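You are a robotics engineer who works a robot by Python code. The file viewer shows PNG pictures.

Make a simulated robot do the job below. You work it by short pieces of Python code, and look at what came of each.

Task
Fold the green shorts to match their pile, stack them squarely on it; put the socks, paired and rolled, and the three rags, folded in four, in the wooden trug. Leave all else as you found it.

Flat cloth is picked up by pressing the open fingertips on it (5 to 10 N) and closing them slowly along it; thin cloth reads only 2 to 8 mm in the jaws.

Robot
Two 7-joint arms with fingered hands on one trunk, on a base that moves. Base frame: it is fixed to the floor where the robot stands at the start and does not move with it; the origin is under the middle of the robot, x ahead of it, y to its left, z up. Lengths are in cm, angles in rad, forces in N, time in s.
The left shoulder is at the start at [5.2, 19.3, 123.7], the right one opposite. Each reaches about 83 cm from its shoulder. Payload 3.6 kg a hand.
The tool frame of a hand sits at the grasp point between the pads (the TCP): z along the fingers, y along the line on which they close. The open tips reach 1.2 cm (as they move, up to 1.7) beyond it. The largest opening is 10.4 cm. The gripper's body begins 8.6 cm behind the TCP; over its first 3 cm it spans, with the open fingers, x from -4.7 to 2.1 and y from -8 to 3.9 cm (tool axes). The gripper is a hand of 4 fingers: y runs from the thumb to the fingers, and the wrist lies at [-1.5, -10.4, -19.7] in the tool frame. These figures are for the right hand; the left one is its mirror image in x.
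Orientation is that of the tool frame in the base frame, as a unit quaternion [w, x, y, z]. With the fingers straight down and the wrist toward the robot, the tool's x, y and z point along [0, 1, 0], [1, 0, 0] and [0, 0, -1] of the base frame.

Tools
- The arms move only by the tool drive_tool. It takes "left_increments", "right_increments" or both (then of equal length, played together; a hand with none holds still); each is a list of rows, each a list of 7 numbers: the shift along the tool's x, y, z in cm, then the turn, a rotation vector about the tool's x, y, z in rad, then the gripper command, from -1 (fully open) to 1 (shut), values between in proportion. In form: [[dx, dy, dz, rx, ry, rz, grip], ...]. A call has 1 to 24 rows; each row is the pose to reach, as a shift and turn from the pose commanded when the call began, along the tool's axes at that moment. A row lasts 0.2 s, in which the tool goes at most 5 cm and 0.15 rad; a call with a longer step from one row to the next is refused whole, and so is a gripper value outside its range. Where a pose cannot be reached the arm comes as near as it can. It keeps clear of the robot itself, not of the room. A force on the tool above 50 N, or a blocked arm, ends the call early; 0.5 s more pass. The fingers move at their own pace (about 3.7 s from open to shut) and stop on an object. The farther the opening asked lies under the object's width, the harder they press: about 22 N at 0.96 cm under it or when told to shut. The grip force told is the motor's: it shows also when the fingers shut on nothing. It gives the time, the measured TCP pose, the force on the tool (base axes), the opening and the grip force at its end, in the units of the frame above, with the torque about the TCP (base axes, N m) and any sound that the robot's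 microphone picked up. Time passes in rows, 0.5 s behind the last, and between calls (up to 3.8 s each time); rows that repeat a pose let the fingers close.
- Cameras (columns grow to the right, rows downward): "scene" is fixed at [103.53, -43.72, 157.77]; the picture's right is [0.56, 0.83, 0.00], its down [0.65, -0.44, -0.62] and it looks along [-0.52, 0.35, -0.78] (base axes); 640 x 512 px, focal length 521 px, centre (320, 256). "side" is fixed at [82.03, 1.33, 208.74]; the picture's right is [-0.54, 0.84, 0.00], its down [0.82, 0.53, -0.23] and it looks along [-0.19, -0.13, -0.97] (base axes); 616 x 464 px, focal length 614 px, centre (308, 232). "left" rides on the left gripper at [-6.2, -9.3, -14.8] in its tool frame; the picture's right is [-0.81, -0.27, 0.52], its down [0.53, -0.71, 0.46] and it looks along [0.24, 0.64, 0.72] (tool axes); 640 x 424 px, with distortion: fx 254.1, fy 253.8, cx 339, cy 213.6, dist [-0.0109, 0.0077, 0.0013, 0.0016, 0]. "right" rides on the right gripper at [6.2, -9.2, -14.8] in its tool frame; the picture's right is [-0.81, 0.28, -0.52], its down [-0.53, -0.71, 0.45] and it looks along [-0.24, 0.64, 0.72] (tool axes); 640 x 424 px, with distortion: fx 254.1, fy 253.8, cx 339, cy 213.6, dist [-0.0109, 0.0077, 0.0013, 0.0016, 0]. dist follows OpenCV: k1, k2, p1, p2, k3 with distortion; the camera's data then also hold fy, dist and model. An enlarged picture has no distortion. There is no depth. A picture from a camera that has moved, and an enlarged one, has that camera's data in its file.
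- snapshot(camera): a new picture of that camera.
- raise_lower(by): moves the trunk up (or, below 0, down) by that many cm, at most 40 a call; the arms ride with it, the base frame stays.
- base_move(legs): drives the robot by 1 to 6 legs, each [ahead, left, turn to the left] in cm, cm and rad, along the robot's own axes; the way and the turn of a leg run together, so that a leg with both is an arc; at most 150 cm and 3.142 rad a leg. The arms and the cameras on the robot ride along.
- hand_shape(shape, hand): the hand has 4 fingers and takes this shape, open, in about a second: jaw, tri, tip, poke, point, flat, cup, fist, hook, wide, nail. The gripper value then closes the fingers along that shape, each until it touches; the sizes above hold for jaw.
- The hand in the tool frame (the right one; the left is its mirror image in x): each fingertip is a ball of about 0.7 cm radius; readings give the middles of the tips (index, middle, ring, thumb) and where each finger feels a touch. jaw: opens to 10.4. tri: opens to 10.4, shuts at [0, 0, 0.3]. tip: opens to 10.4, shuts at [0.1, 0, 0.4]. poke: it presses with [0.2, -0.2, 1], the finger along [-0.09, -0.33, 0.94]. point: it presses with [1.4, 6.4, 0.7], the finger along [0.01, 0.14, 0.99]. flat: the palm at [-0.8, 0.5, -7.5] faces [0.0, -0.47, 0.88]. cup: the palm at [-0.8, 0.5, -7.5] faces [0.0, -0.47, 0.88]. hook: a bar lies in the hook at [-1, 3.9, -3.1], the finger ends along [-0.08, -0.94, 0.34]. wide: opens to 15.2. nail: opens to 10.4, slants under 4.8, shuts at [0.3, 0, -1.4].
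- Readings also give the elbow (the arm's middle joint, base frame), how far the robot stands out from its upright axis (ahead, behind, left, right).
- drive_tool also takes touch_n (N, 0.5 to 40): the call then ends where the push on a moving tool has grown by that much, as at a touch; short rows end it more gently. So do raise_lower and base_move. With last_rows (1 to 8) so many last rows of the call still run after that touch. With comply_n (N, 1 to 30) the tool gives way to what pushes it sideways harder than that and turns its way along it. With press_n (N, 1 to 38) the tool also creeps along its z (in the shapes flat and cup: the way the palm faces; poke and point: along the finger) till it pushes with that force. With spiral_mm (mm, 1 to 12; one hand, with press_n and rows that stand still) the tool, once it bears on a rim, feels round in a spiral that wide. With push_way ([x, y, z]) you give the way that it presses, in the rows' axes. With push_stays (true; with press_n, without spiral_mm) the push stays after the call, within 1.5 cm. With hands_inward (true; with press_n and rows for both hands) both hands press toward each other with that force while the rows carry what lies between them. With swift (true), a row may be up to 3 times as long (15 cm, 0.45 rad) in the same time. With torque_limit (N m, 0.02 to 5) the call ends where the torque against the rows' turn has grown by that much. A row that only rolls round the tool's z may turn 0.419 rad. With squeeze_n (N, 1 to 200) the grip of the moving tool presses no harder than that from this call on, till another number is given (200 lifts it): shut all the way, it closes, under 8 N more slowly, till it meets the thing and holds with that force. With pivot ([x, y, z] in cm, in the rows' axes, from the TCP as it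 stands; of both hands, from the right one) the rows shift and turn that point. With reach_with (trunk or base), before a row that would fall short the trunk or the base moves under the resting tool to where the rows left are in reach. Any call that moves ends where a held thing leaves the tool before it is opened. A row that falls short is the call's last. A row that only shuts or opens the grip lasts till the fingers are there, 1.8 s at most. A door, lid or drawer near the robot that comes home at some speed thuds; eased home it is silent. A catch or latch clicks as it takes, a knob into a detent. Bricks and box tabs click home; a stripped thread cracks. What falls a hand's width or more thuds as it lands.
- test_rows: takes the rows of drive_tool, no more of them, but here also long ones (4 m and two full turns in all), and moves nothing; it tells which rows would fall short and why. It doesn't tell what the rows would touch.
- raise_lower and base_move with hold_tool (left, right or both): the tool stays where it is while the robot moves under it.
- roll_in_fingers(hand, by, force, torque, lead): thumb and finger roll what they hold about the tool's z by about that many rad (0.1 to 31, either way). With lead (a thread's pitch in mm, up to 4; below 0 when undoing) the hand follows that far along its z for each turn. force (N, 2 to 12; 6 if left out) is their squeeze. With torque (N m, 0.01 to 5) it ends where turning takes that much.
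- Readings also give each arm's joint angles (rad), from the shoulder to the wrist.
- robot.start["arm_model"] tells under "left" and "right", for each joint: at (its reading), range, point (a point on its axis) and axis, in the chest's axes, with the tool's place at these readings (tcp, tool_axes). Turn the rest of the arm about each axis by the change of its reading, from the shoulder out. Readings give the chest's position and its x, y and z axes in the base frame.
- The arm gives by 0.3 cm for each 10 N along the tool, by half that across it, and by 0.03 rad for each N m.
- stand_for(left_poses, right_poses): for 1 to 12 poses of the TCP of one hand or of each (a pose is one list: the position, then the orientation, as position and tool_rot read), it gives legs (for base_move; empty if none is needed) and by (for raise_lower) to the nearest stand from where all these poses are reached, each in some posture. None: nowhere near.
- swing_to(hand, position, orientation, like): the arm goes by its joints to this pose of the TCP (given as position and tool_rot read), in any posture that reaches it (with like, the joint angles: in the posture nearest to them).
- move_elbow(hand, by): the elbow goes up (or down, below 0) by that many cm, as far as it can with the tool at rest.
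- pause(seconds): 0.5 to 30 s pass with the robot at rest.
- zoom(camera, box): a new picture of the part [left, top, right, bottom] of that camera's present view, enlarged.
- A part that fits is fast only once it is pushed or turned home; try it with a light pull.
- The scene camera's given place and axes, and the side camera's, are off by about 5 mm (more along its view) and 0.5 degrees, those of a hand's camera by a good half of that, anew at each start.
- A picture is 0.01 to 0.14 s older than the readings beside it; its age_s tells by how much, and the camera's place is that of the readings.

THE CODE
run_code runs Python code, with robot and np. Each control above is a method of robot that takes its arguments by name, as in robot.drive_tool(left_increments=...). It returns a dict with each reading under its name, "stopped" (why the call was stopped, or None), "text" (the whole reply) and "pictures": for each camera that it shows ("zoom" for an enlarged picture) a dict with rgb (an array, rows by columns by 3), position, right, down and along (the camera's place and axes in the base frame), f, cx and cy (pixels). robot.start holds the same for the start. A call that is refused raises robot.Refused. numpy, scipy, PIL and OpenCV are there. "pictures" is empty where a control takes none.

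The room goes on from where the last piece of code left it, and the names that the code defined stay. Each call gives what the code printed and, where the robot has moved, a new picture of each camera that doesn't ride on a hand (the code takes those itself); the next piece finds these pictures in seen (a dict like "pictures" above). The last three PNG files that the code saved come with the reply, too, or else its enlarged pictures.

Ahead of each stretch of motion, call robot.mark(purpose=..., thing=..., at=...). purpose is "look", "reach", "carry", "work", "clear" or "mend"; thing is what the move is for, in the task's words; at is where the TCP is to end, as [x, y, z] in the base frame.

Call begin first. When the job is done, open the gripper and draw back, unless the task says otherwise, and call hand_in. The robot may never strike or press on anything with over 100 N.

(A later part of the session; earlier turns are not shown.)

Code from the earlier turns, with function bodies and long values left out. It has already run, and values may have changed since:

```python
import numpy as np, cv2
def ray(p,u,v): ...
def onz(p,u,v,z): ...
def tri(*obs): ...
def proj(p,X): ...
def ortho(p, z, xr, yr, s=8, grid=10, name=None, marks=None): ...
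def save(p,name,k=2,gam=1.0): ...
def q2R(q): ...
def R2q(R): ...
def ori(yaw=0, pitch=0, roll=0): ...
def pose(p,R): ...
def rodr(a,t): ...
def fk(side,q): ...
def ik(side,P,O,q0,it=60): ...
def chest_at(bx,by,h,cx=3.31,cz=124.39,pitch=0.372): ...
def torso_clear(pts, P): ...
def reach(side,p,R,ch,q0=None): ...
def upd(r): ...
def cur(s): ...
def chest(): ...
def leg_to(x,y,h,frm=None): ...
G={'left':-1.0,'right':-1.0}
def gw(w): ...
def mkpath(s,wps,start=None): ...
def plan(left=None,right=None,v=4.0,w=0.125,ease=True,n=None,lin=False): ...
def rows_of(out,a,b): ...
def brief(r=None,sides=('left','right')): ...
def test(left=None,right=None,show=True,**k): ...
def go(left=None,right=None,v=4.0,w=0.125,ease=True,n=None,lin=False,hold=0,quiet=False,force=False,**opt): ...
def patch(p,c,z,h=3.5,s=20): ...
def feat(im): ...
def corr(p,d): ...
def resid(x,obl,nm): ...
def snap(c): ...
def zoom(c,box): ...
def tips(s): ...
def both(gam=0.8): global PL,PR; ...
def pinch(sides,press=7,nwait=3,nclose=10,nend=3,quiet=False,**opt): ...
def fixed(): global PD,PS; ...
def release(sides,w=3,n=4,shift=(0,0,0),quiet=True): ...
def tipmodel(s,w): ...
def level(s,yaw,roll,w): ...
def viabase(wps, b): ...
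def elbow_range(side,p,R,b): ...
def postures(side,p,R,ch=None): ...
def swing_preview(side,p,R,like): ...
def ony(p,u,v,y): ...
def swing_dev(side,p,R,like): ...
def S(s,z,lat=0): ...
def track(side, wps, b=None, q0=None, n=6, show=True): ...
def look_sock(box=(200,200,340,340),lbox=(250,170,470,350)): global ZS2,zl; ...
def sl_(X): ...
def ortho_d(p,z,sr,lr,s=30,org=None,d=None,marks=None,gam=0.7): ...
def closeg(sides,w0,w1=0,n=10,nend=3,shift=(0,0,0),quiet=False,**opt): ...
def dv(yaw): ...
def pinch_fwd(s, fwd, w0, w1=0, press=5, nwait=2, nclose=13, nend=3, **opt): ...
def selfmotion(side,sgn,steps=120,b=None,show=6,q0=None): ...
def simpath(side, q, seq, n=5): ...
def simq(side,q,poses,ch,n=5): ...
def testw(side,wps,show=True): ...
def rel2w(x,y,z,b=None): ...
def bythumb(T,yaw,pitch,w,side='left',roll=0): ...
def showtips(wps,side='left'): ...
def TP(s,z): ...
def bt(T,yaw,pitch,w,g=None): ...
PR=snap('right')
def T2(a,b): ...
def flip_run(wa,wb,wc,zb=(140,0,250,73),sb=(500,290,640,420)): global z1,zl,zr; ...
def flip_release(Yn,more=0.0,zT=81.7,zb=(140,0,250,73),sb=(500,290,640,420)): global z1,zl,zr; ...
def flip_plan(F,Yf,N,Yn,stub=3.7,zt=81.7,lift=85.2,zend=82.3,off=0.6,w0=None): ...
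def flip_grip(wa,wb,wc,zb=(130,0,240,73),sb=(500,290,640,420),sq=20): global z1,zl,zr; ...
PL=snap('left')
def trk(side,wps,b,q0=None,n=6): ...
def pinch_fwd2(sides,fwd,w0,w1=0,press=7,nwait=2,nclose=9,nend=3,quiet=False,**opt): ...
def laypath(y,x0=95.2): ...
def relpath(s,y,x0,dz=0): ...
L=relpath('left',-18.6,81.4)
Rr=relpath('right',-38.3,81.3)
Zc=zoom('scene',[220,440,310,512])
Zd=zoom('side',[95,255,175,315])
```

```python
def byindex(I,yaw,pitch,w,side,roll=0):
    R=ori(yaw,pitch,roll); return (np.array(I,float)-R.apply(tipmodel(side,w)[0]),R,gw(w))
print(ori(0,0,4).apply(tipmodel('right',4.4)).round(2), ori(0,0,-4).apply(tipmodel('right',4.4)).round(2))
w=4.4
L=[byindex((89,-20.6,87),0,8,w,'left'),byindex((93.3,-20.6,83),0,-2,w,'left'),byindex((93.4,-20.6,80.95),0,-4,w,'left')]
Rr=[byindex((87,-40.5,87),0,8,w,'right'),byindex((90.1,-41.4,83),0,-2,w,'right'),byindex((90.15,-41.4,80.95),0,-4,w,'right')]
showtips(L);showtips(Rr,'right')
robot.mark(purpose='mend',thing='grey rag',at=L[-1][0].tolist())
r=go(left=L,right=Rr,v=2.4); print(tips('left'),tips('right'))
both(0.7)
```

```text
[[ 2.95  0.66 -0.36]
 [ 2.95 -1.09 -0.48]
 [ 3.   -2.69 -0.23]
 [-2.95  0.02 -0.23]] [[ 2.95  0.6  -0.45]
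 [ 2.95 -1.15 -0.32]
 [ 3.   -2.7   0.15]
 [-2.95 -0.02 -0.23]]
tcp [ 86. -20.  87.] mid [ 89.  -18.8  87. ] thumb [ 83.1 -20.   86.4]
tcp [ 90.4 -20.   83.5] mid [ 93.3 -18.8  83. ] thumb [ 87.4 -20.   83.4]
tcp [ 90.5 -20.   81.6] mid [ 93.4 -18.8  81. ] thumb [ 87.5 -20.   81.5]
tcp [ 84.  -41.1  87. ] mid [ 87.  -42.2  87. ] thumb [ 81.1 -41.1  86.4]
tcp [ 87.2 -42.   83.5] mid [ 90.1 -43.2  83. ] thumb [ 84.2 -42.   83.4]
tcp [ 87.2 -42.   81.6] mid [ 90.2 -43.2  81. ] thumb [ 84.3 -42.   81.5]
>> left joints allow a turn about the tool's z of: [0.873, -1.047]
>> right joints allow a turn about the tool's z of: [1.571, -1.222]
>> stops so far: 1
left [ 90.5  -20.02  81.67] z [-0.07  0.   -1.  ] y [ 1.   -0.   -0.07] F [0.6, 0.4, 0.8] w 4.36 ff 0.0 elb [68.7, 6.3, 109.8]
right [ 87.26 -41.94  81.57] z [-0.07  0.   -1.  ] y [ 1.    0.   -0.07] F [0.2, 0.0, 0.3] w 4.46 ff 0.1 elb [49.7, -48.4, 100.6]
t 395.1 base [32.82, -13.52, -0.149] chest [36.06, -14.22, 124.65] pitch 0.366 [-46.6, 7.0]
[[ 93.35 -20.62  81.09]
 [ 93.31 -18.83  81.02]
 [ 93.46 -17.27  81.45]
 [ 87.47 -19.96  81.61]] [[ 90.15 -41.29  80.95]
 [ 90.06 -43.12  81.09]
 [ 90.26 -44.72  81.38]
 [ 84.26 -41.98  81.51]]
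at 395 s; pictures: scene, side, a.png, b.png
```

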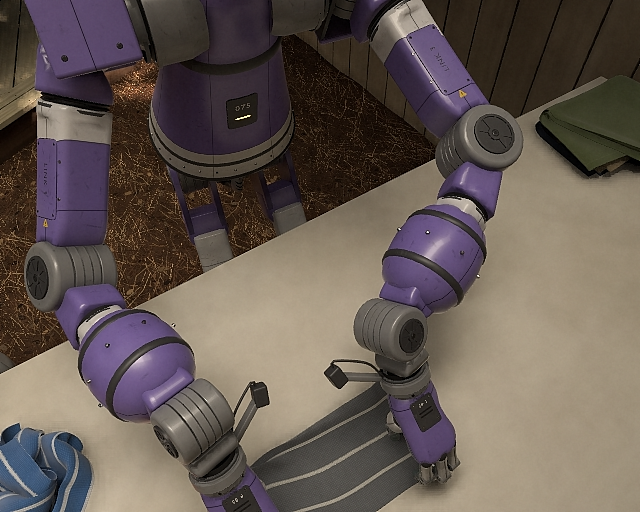

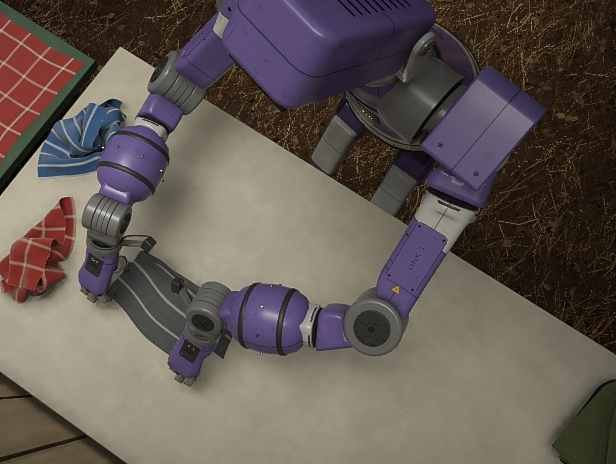

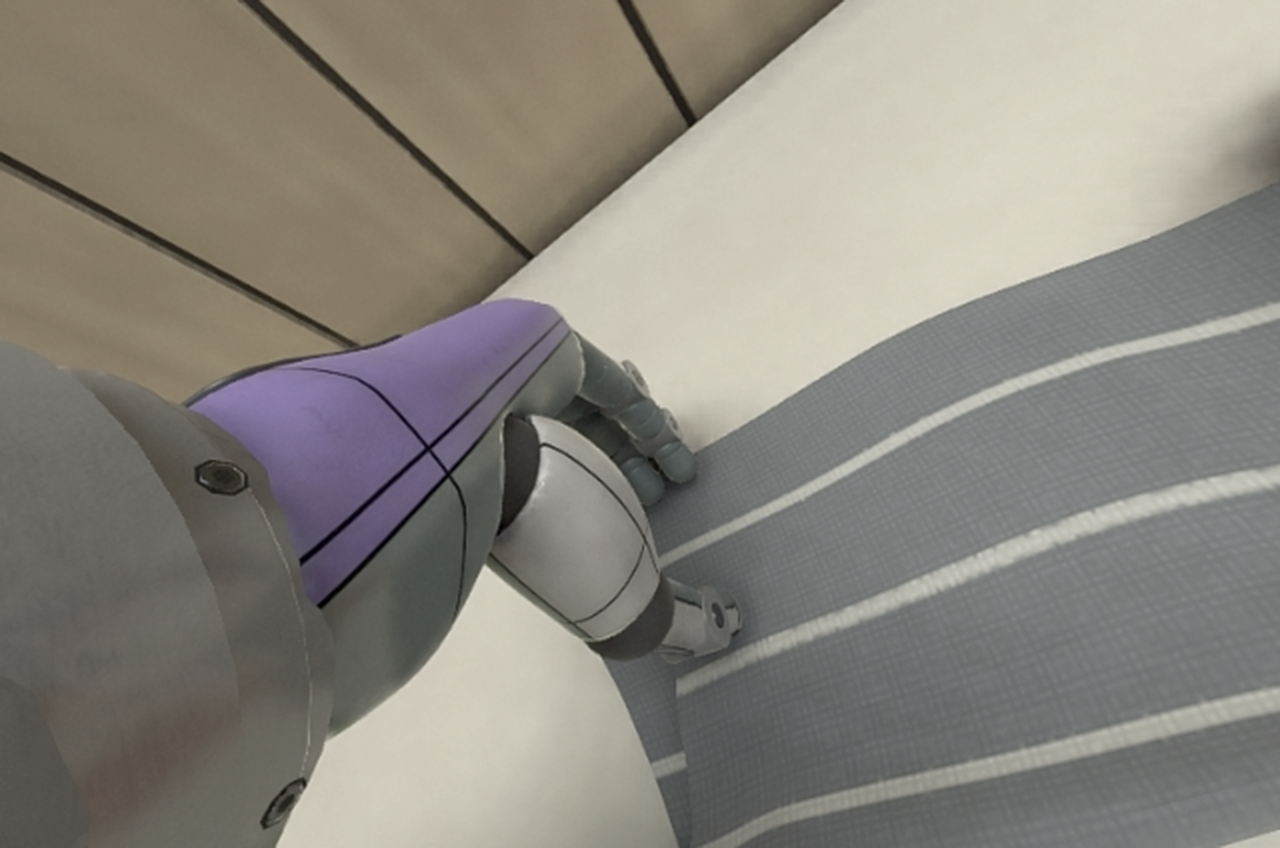

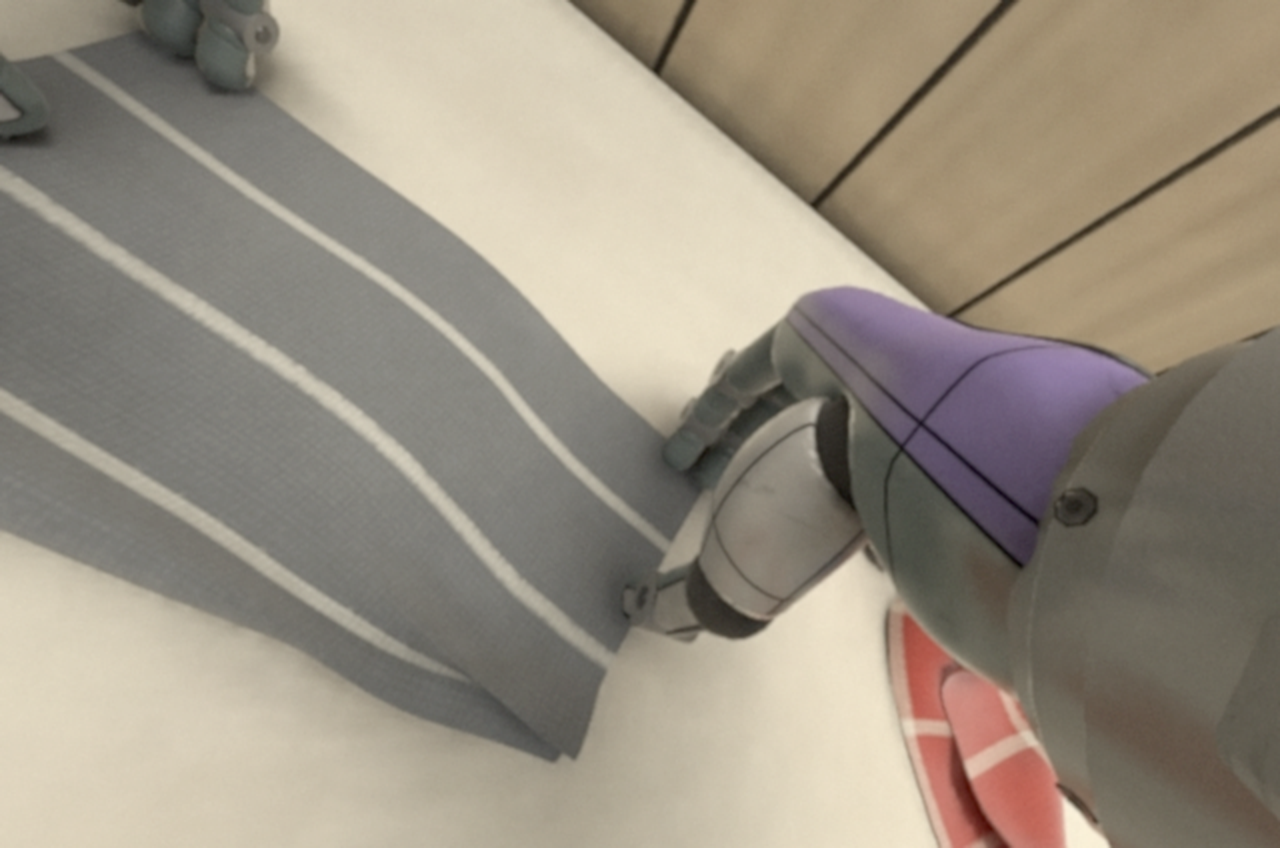

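```python
def drag(d,press=4,nwait=2,n=8,nend=0,quiet=False,g=None):
    kw={}
    for s,v in d.items():
        p,R=cur(s); dd=R.inv().apply(v); fr=[0]*nwait+list(np.arange(1,n+1)/n)+[1]*nend
        kw[s+'_increments']=[[*(dd*f).tolist(),0,0,0,G[s]] for f in fr]
    r=upd(robot.drive_tool(**kw,press_n=press))
    if not quiet: brief(r,tuple(d))
    return r
r=drag({'left':[2.2,0.5,0],'right':[5.6,0.8,0]},press=4,nwait=3,n=8)
print(tips('left'),tips('right'))
both(0.7)
a=ortho(PL,80.15,(74,100),(-46,-12),s=20,grid=2); b=ortho(PR,80.15,(74,100),(-46,-12),s=20,grid=2)
save(np.hstack([a,b]),'c.png',1,0.7)
```

```text
>> left joints allow a turn about the tool's z of: [0.873, -0.873]
>> right joints allow a turn about the tool's z of: [1.396, -0.698]
>> stops so far: 1
left [ 92.56 -19.55  81.43] z [-0.06 -0.   -1.  ] y [ 1.   -0.   -0.06] F [-0.6, 0.5, 3.7] w 4.45 ff 0.1 elb [68.8, 5.6, 109.9]
right [ 92.82 -41.23  81.44] z [-0.06  0.   -1.  ] y [ 1.    0.   -0.06] F [-0.9, -0.3, 5.0] w 4.45 ff 0.0 elb [54.9, -45.3, 102.8]
t 397.8 base [32.82, -13.52, -0.149] chest [35.98, -14.19, 124.64] pitch 0.366 [-46.6, 7.0]
[[ 95.41 -20.16  80.87]
 [ 95.56 -18.32  80.79]
 [ 95.52 -16.81  81.22]
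 [ 89.53 -19.48  81.35]] [[ 95.73 -40.69  80.9 ]
 [ 95.7  -42.34  80.79]
 [ 95.81 -44.01  81.27]
 [ 89.82 -41.27  81.35]]
at 398 s; pictures: scene, side, a.png, b.png, c.png
```

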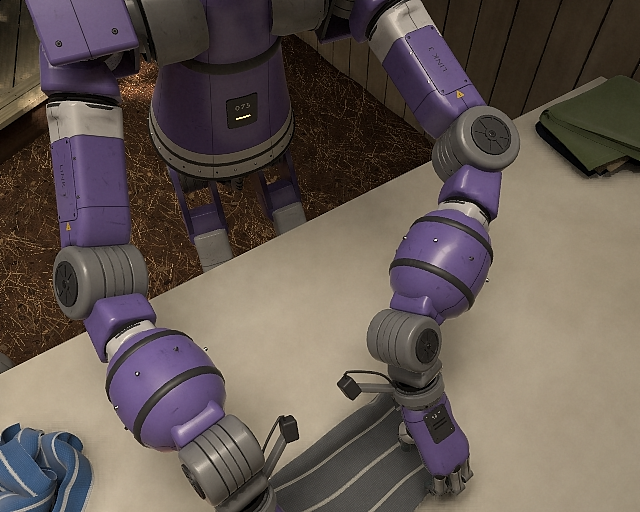

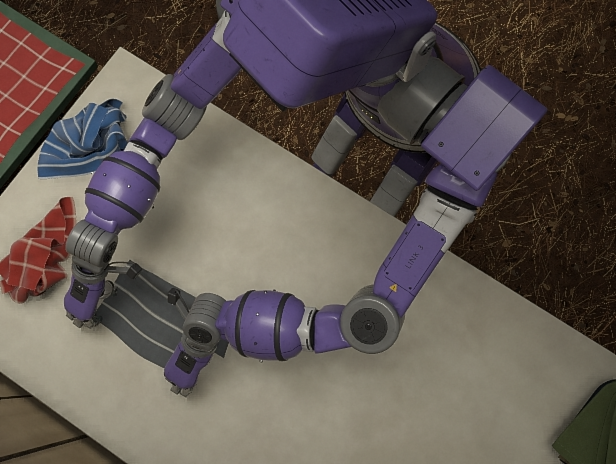

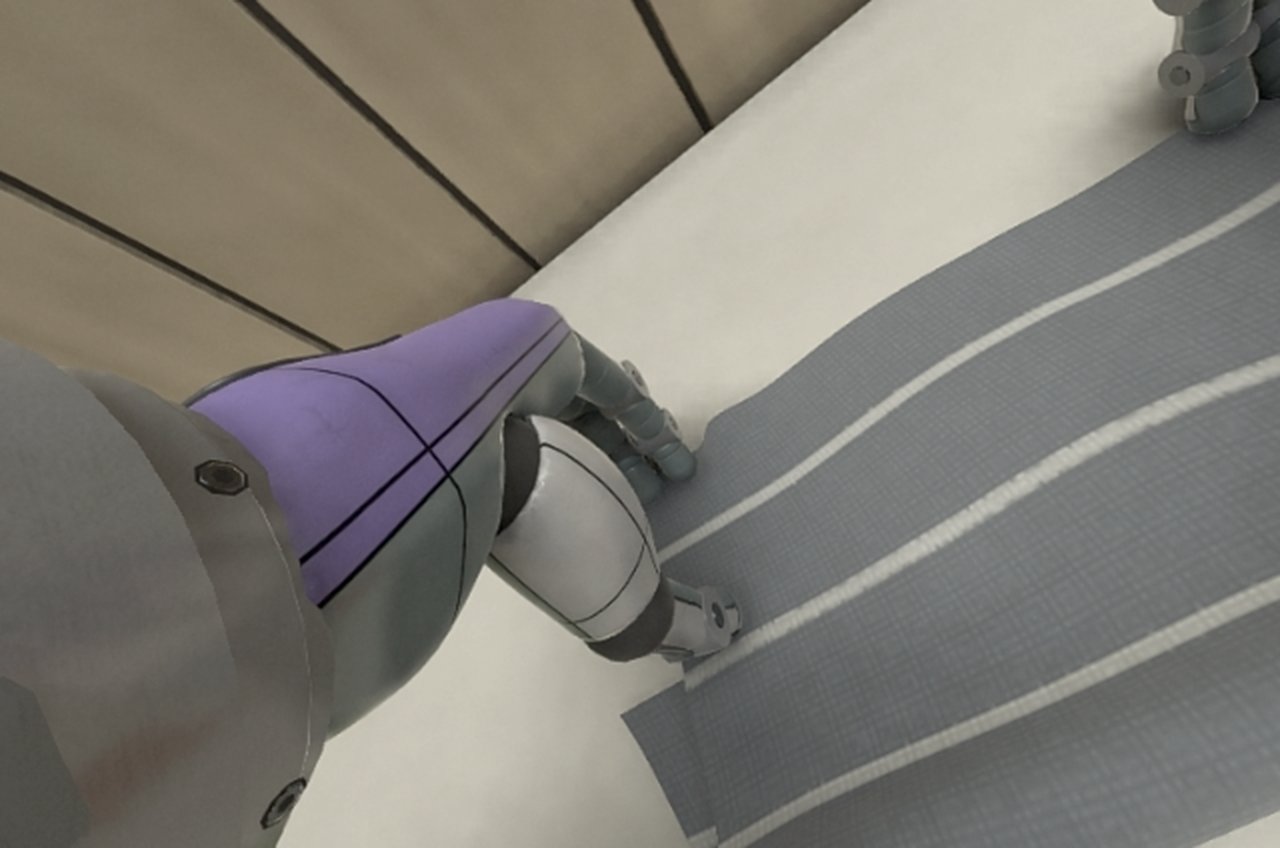

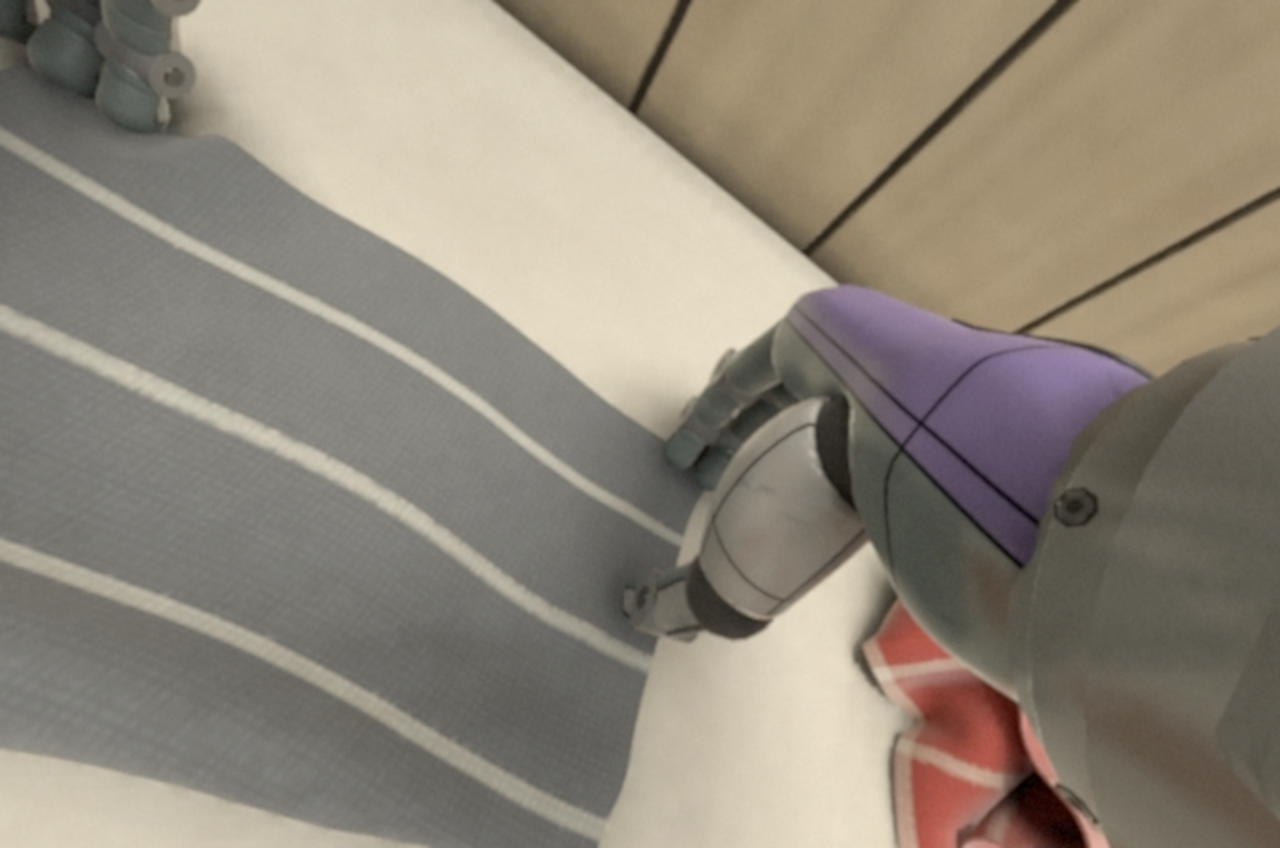

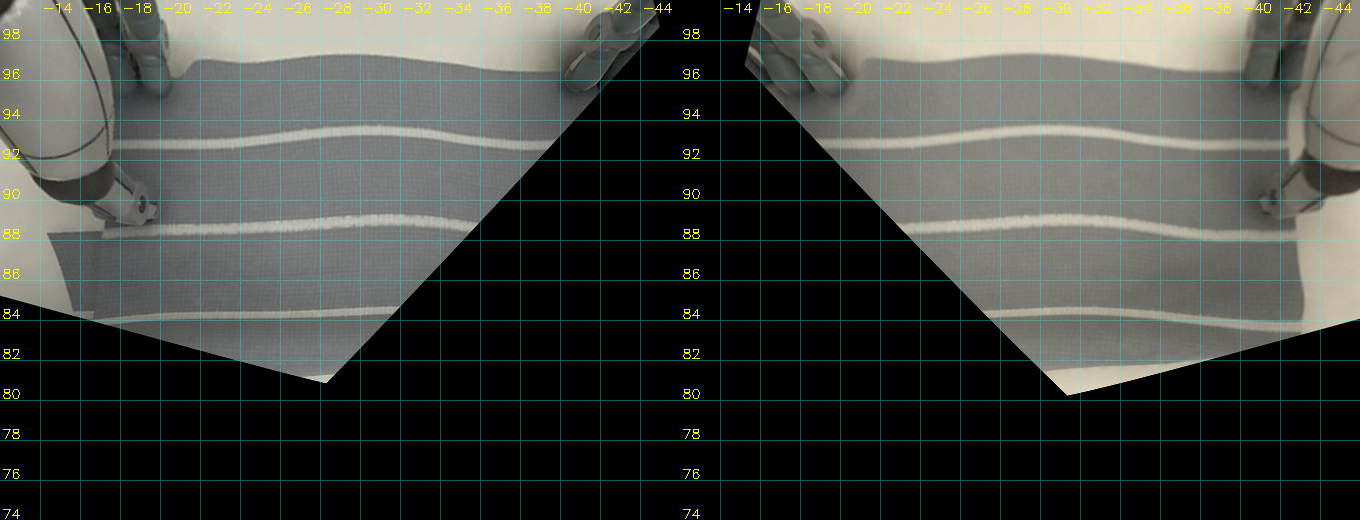

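```python
w=4.4
il=tips('left')[0]; ir=tips('right')[0]
L=[byindex((il[0],il[1],80.85),0,0.4,w,'left')]; Rr=[byindex((ir[0],ir[1],80.85),8,0.4,w,'right')]
r=go(left=L,right=Rr,n=3,ease=False,quiet=True); print(tips('left'),tips('right'))
robot.mark(purpose='mend',thing='grey rag',at=cur('left')[0].tolist())
r=pinch(('left','right'),press=9,nwait=2,nclose=10,nend=3); print(tips('left'),tips('right'))
both(0.7)
Zc=zoom('scene',[370,410,490,512]);save(Zc,'c.png',1.5,0.6)
```

```text
[[ 95.56 -20.14  80.91]
 [ 95.46 -18.38  80.76]
 [ 95.56 -16.75  81.24]
 [ 89.57 -19.42  80.96]] [[ 95.75 -40.5   80.81]
 [ 96.07 -42.5   80.93]
 [ 96.29 -44.03  81.27]
 [ 89.99 -42.12  80.96]]
STOPPED: stopped in row 5 (left hand): the held thing left the tool; the commanded pose is now the measured one
>> left_mean force: [1.18, 0.3, 6.83]
>> right_mean force: [0.59, 0.45, 6.84]
>> left joints allow a turn about the tool's z of: [0.873, -0.873]
>> right joints allow a turn about the tool's z of: [1.571, -0.698]
>> stops so far: 1
>> stopped in row 5 (left hand): the held thing left the tool; the commanded pose is now the measured one
left [ 92.73 -19.58  81.24] z [ 0.01 -0.   -1.  ] y [ 1.   -0.    0.01] F [-0.4, 0.5, 4.7] w 2.95 ff 0.0 elb [68.5, 6.0, 109.3]
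right [ 93.14 -41.69  81.21] z [ 0.01  0.   -1.  ] y [0.99 0.14 0.01] F [0.9, 0.1, 2.0] w 2.07 ff 4.2 elb [54.0, -46.3, 102.5]
t 400.8 base [32.82, -13.52, -0.149] chest [36.02, -14.2, 124.63] pitch 0.366 [-46.6, 7.0]
[[ 95.06 -20.18  80.88]
 [ 95.01 -18.51  80.83]
 [ 95.   -16.8   81.28]
 [ 90.44 -19.53  80.93]] [[ 94.41 -40.88  80.92]
 [ 95.1  -42.5   80.8 ]
 [ 94.89 -44.35  81.24]
 [ 91.9  -41.77  80.94]]
at 401 s; pictures: scene, side, a.png, b.png, c.png
```

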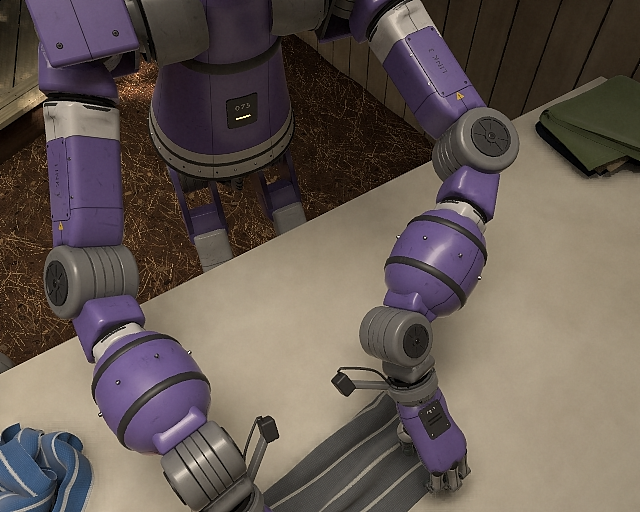

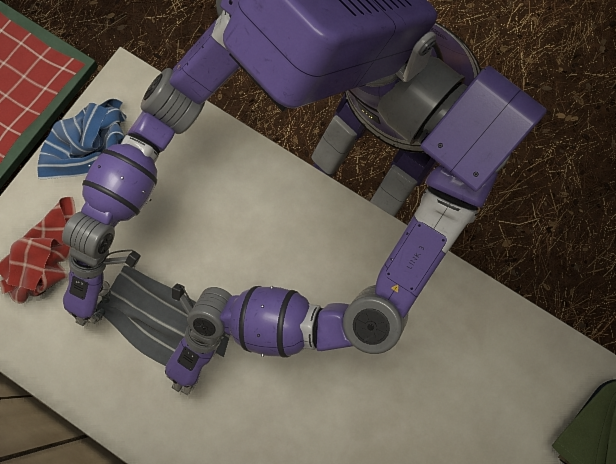

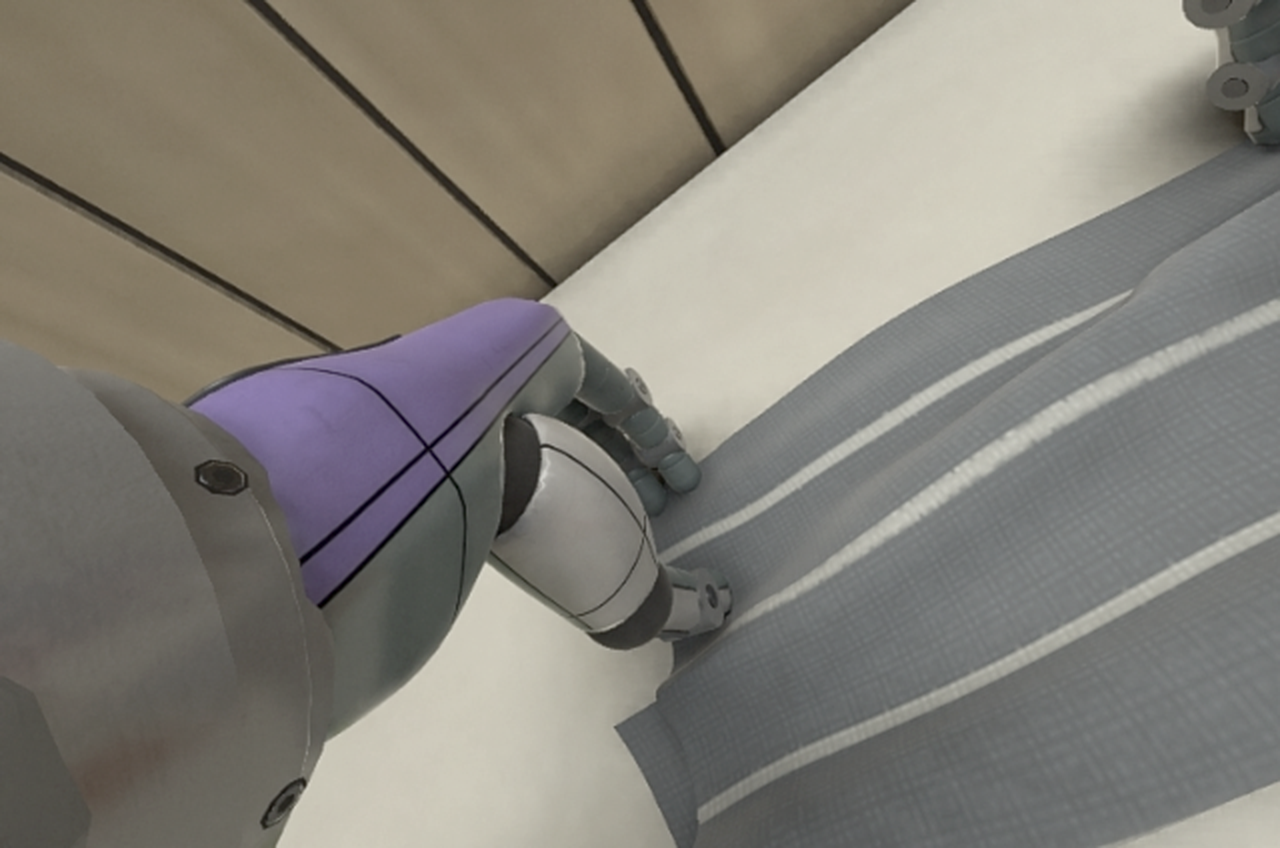

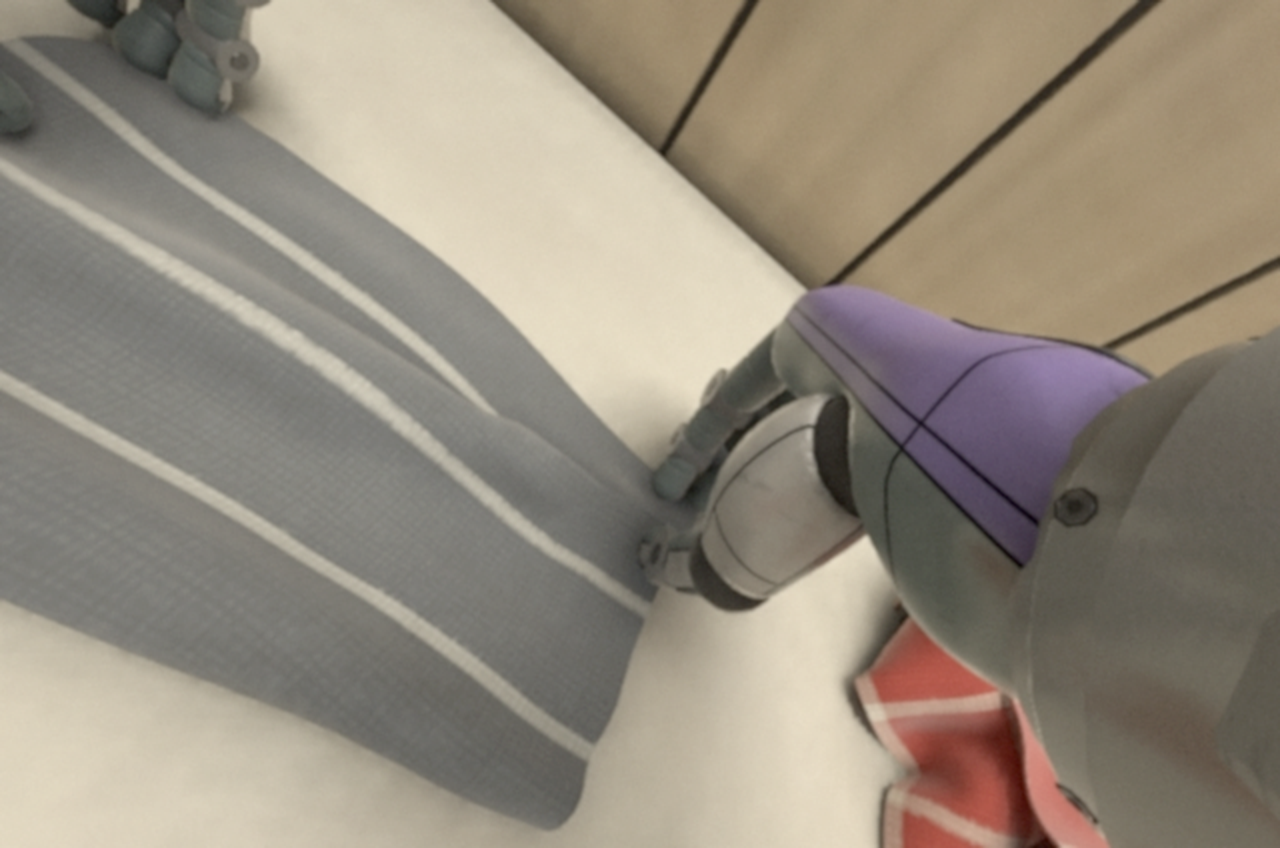

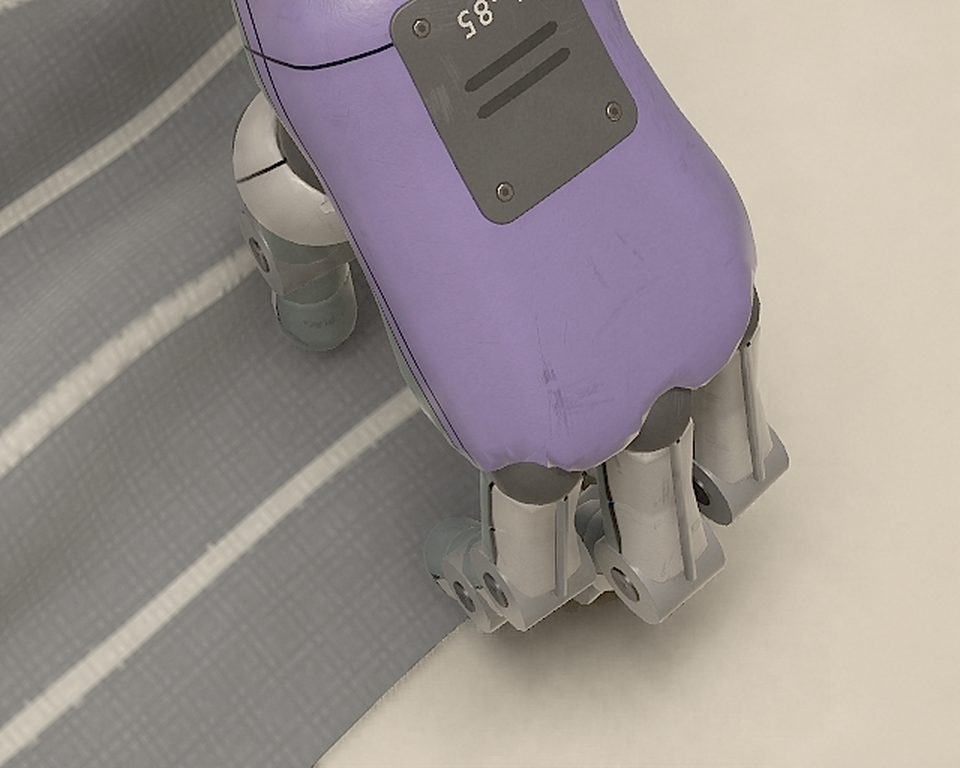

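```python
kw={'left_increments':[[0,0,0,0,0,0,gw(w)] for w in [3.0]*2+list(np.linspace(3.0,0,9)[1:])+[0]*3],
    'right_increments':[[0,0,0,0,0,0,gw(w)] for w in [2.2]*2+list(np.linspace(2.2,0,9)[1:])+[0]*3]}
r=upd(robot.drive_tool(**kw,press_n=9)); G['left']=G['right']=1.0; brief(r); print(tips('left'),tips('right'))
both(0.7)
Zc=zoom('scene',[370,410,490,512]);save(Zc,'c.png',1.5,0.6)
```

```text
>> left_mean force: [1.35, 0.47, 8.99]
>> right_mean force: [0.65, 0.75, 8.94]
>> left joints allow a turn about the tool's z of: [0.873, -1.047]
>> right joints allow a turn about the tool's z of: [1.571, -0.698]
>> stops so far: 1
left [ 92.73 -19.49  81.16] z [ 0.01 -0.   -1.  ] y [ 1.   -0.    0.01] F [1.3, 1.7, 8.0] w 0.67 ff 21.8 elb [68.4, 6.1, 109.2]
right [ 93.25 -41.64  81.17] z [ 0.02  0.   -1.  ] y [0.99 0.14 0.02] F [-0.1, 0.7, 9.8] w 0.59 ff 21.5 elb [54.1, -46.2, 102.6]
t 405.2 base [32.82, -13.52, -0.149] chest [35.92, -14.15, 124.65] pitch 0.365 [-46.6, 7.0]
[[ 93.71 -20.09  80.91]
 [ 93.68 -18.41  80.85]
 [ 93.25 -16.72  81.11]
 [ 92.37 -19.68  81.19]] [[ 94.22 -40.89  80.91]
 [ 94.31 -42.47  80.91]
 [ 94.15 -44.33  81.11]
 [ 92.75 -41.64  81.12]]
at 405 s; pictures: scene, side, a.png, b.png, c.png
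```

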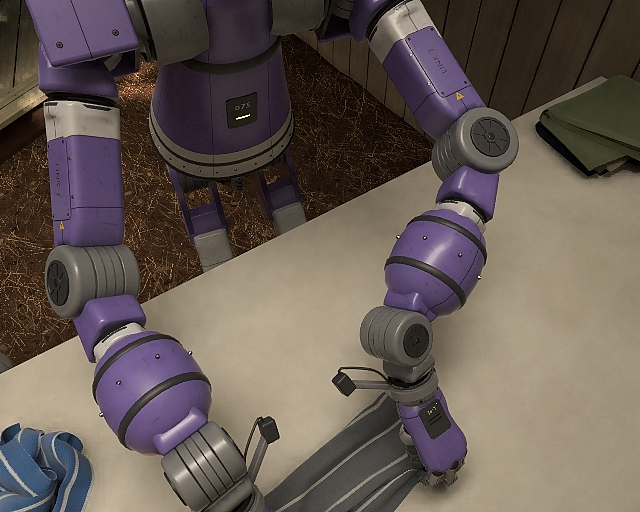

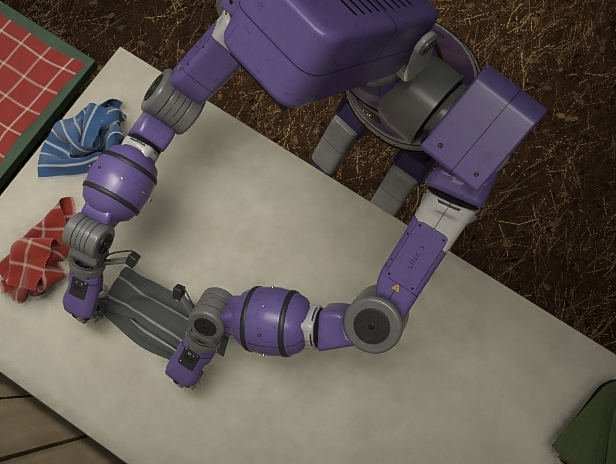

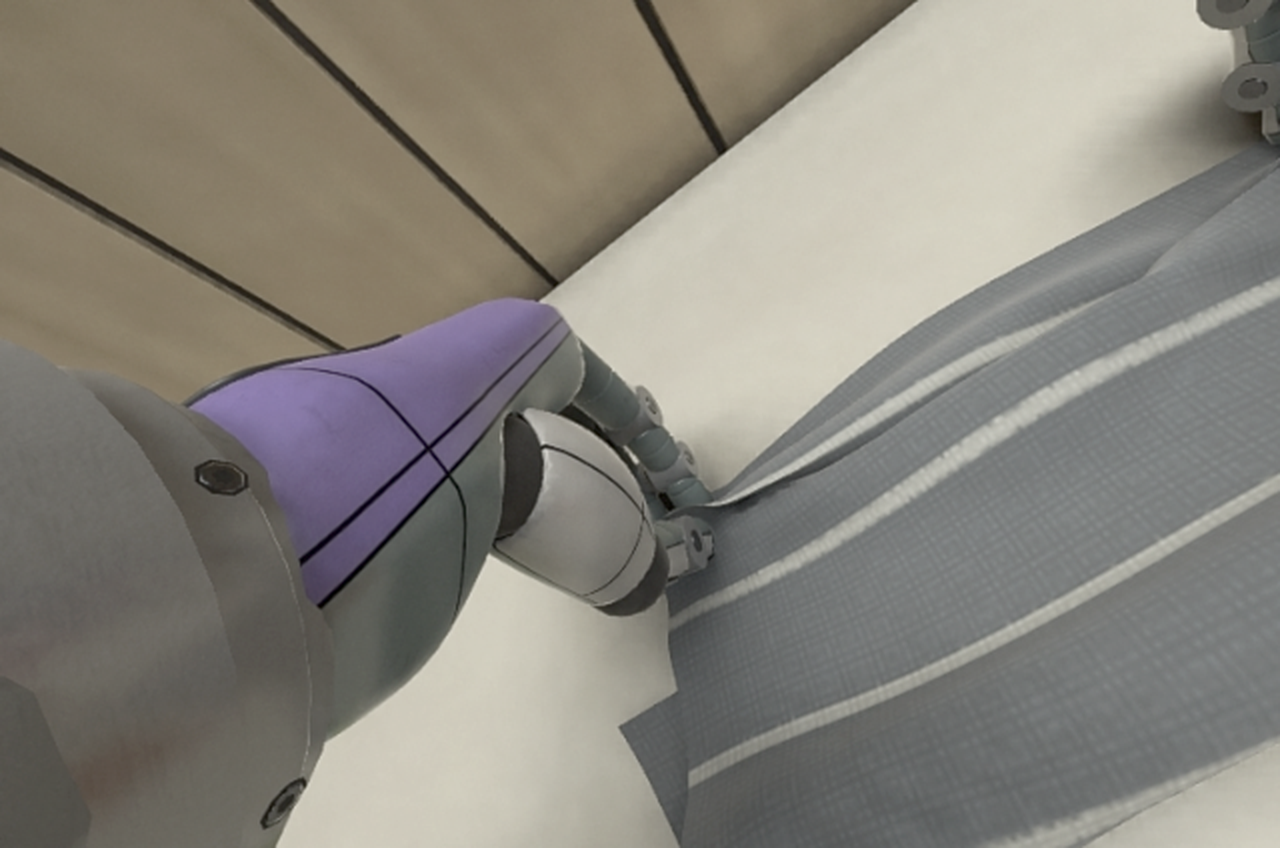

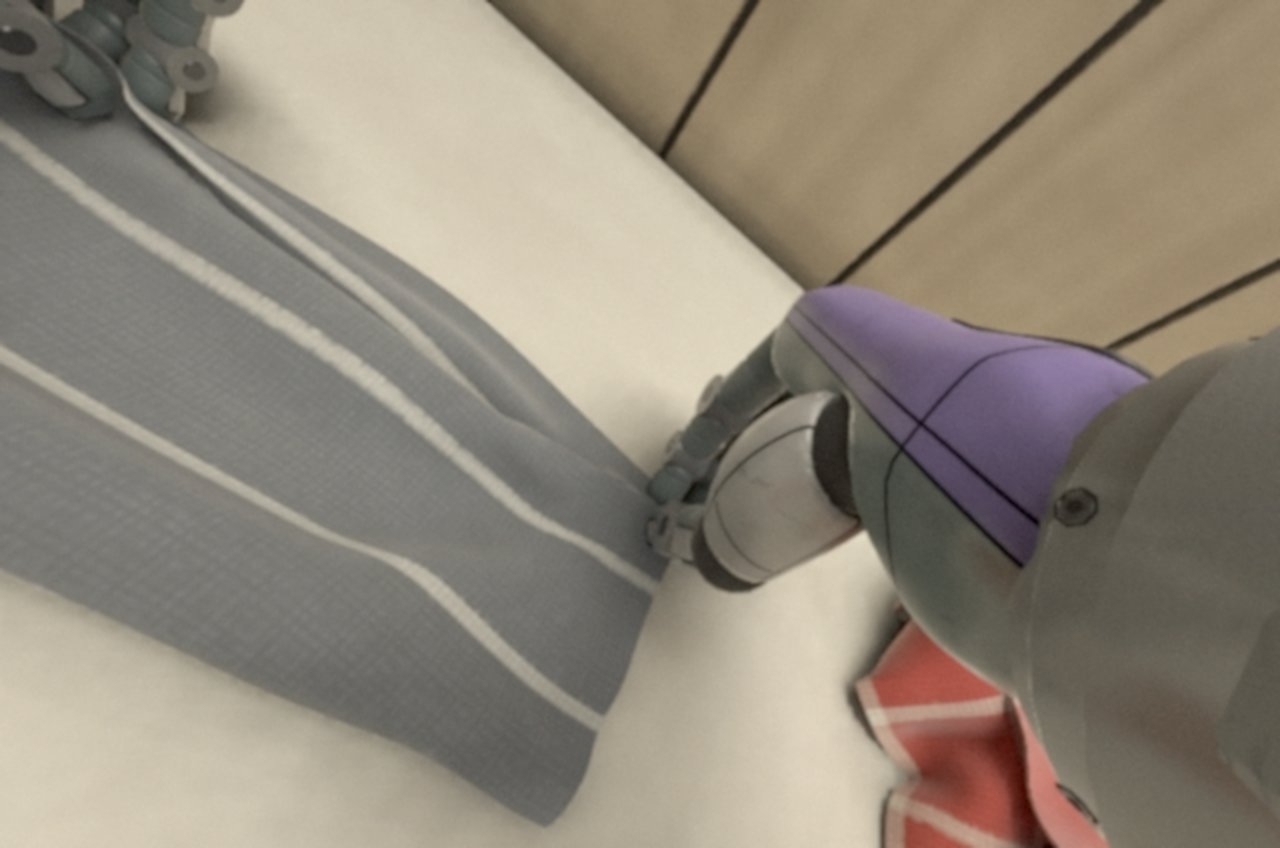

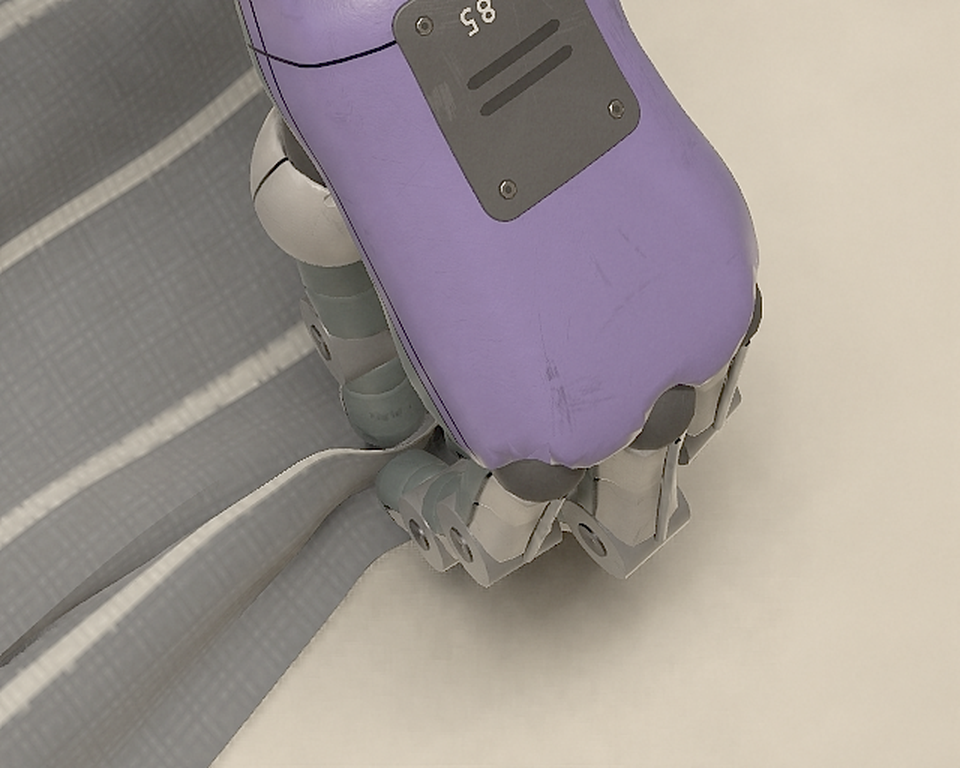

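```python
pl,Rl=cur('left'); pr,Rr_=cur('right')
L=[(pl+[-0.6,0.1,2],Rl,1),((88,-18.4,87),ori(0,6),1),((80,-17.4,89.5),ori(0,12),1)]
Rr=[(pr+[-0.6,0.1,2],Rr_,1),((88.8,-40.6,87),ori(6,6),1),((81.5,-39.7,89.5),ori(4,12),1)]
robot.mark(purpose='mend',thing='grey rag',at=list(L[-1][0]))
r=go(left=L,right=Rr,v=1.8)
both(0.7)
Zc=zoom('scene',[230,370,470,512]);save(Zc,'c.png',1.8,0.6)
```

```text
STOPPED: stopped in row 8 (right hand): the held thing left the tool; the commanded pose is now the measured one
>> left joints allow a turn about the tool's z of: [1.222, -1.745]
>> right joints allow a turn about the tool's z of: [1.396, -2.618]
>> stops so far: 1
>> stopped in row 8 (right hand): the held thing left the tool; the commanded pose is now the measured one
left [ 84.47 -17.89  88.23] z [ 0.15  0.   -0.99] y [ 0.99 -0.    0.15] F [0.0, 0.2, -0.1] w 0.16 ff 22.2 elb [68.0, 12.1, 110.2]
right [ 85.48 -40.21  88.08] z [ 0.15  0.01 -0.99] y [0.98 0.09 0.15] F [0.5, 0.1, -0.1] w 0.02 ff 22.4 elb [45.3, -50.7, 99.8]
t 407.1 base [32.81, -13.52, -0.149] chest [35.99, -14.22, 124.66] pitch 0.366 [-46.6, 7.0]
at 408 s; pictures: scene, side, a.png, b.png, c.png
```

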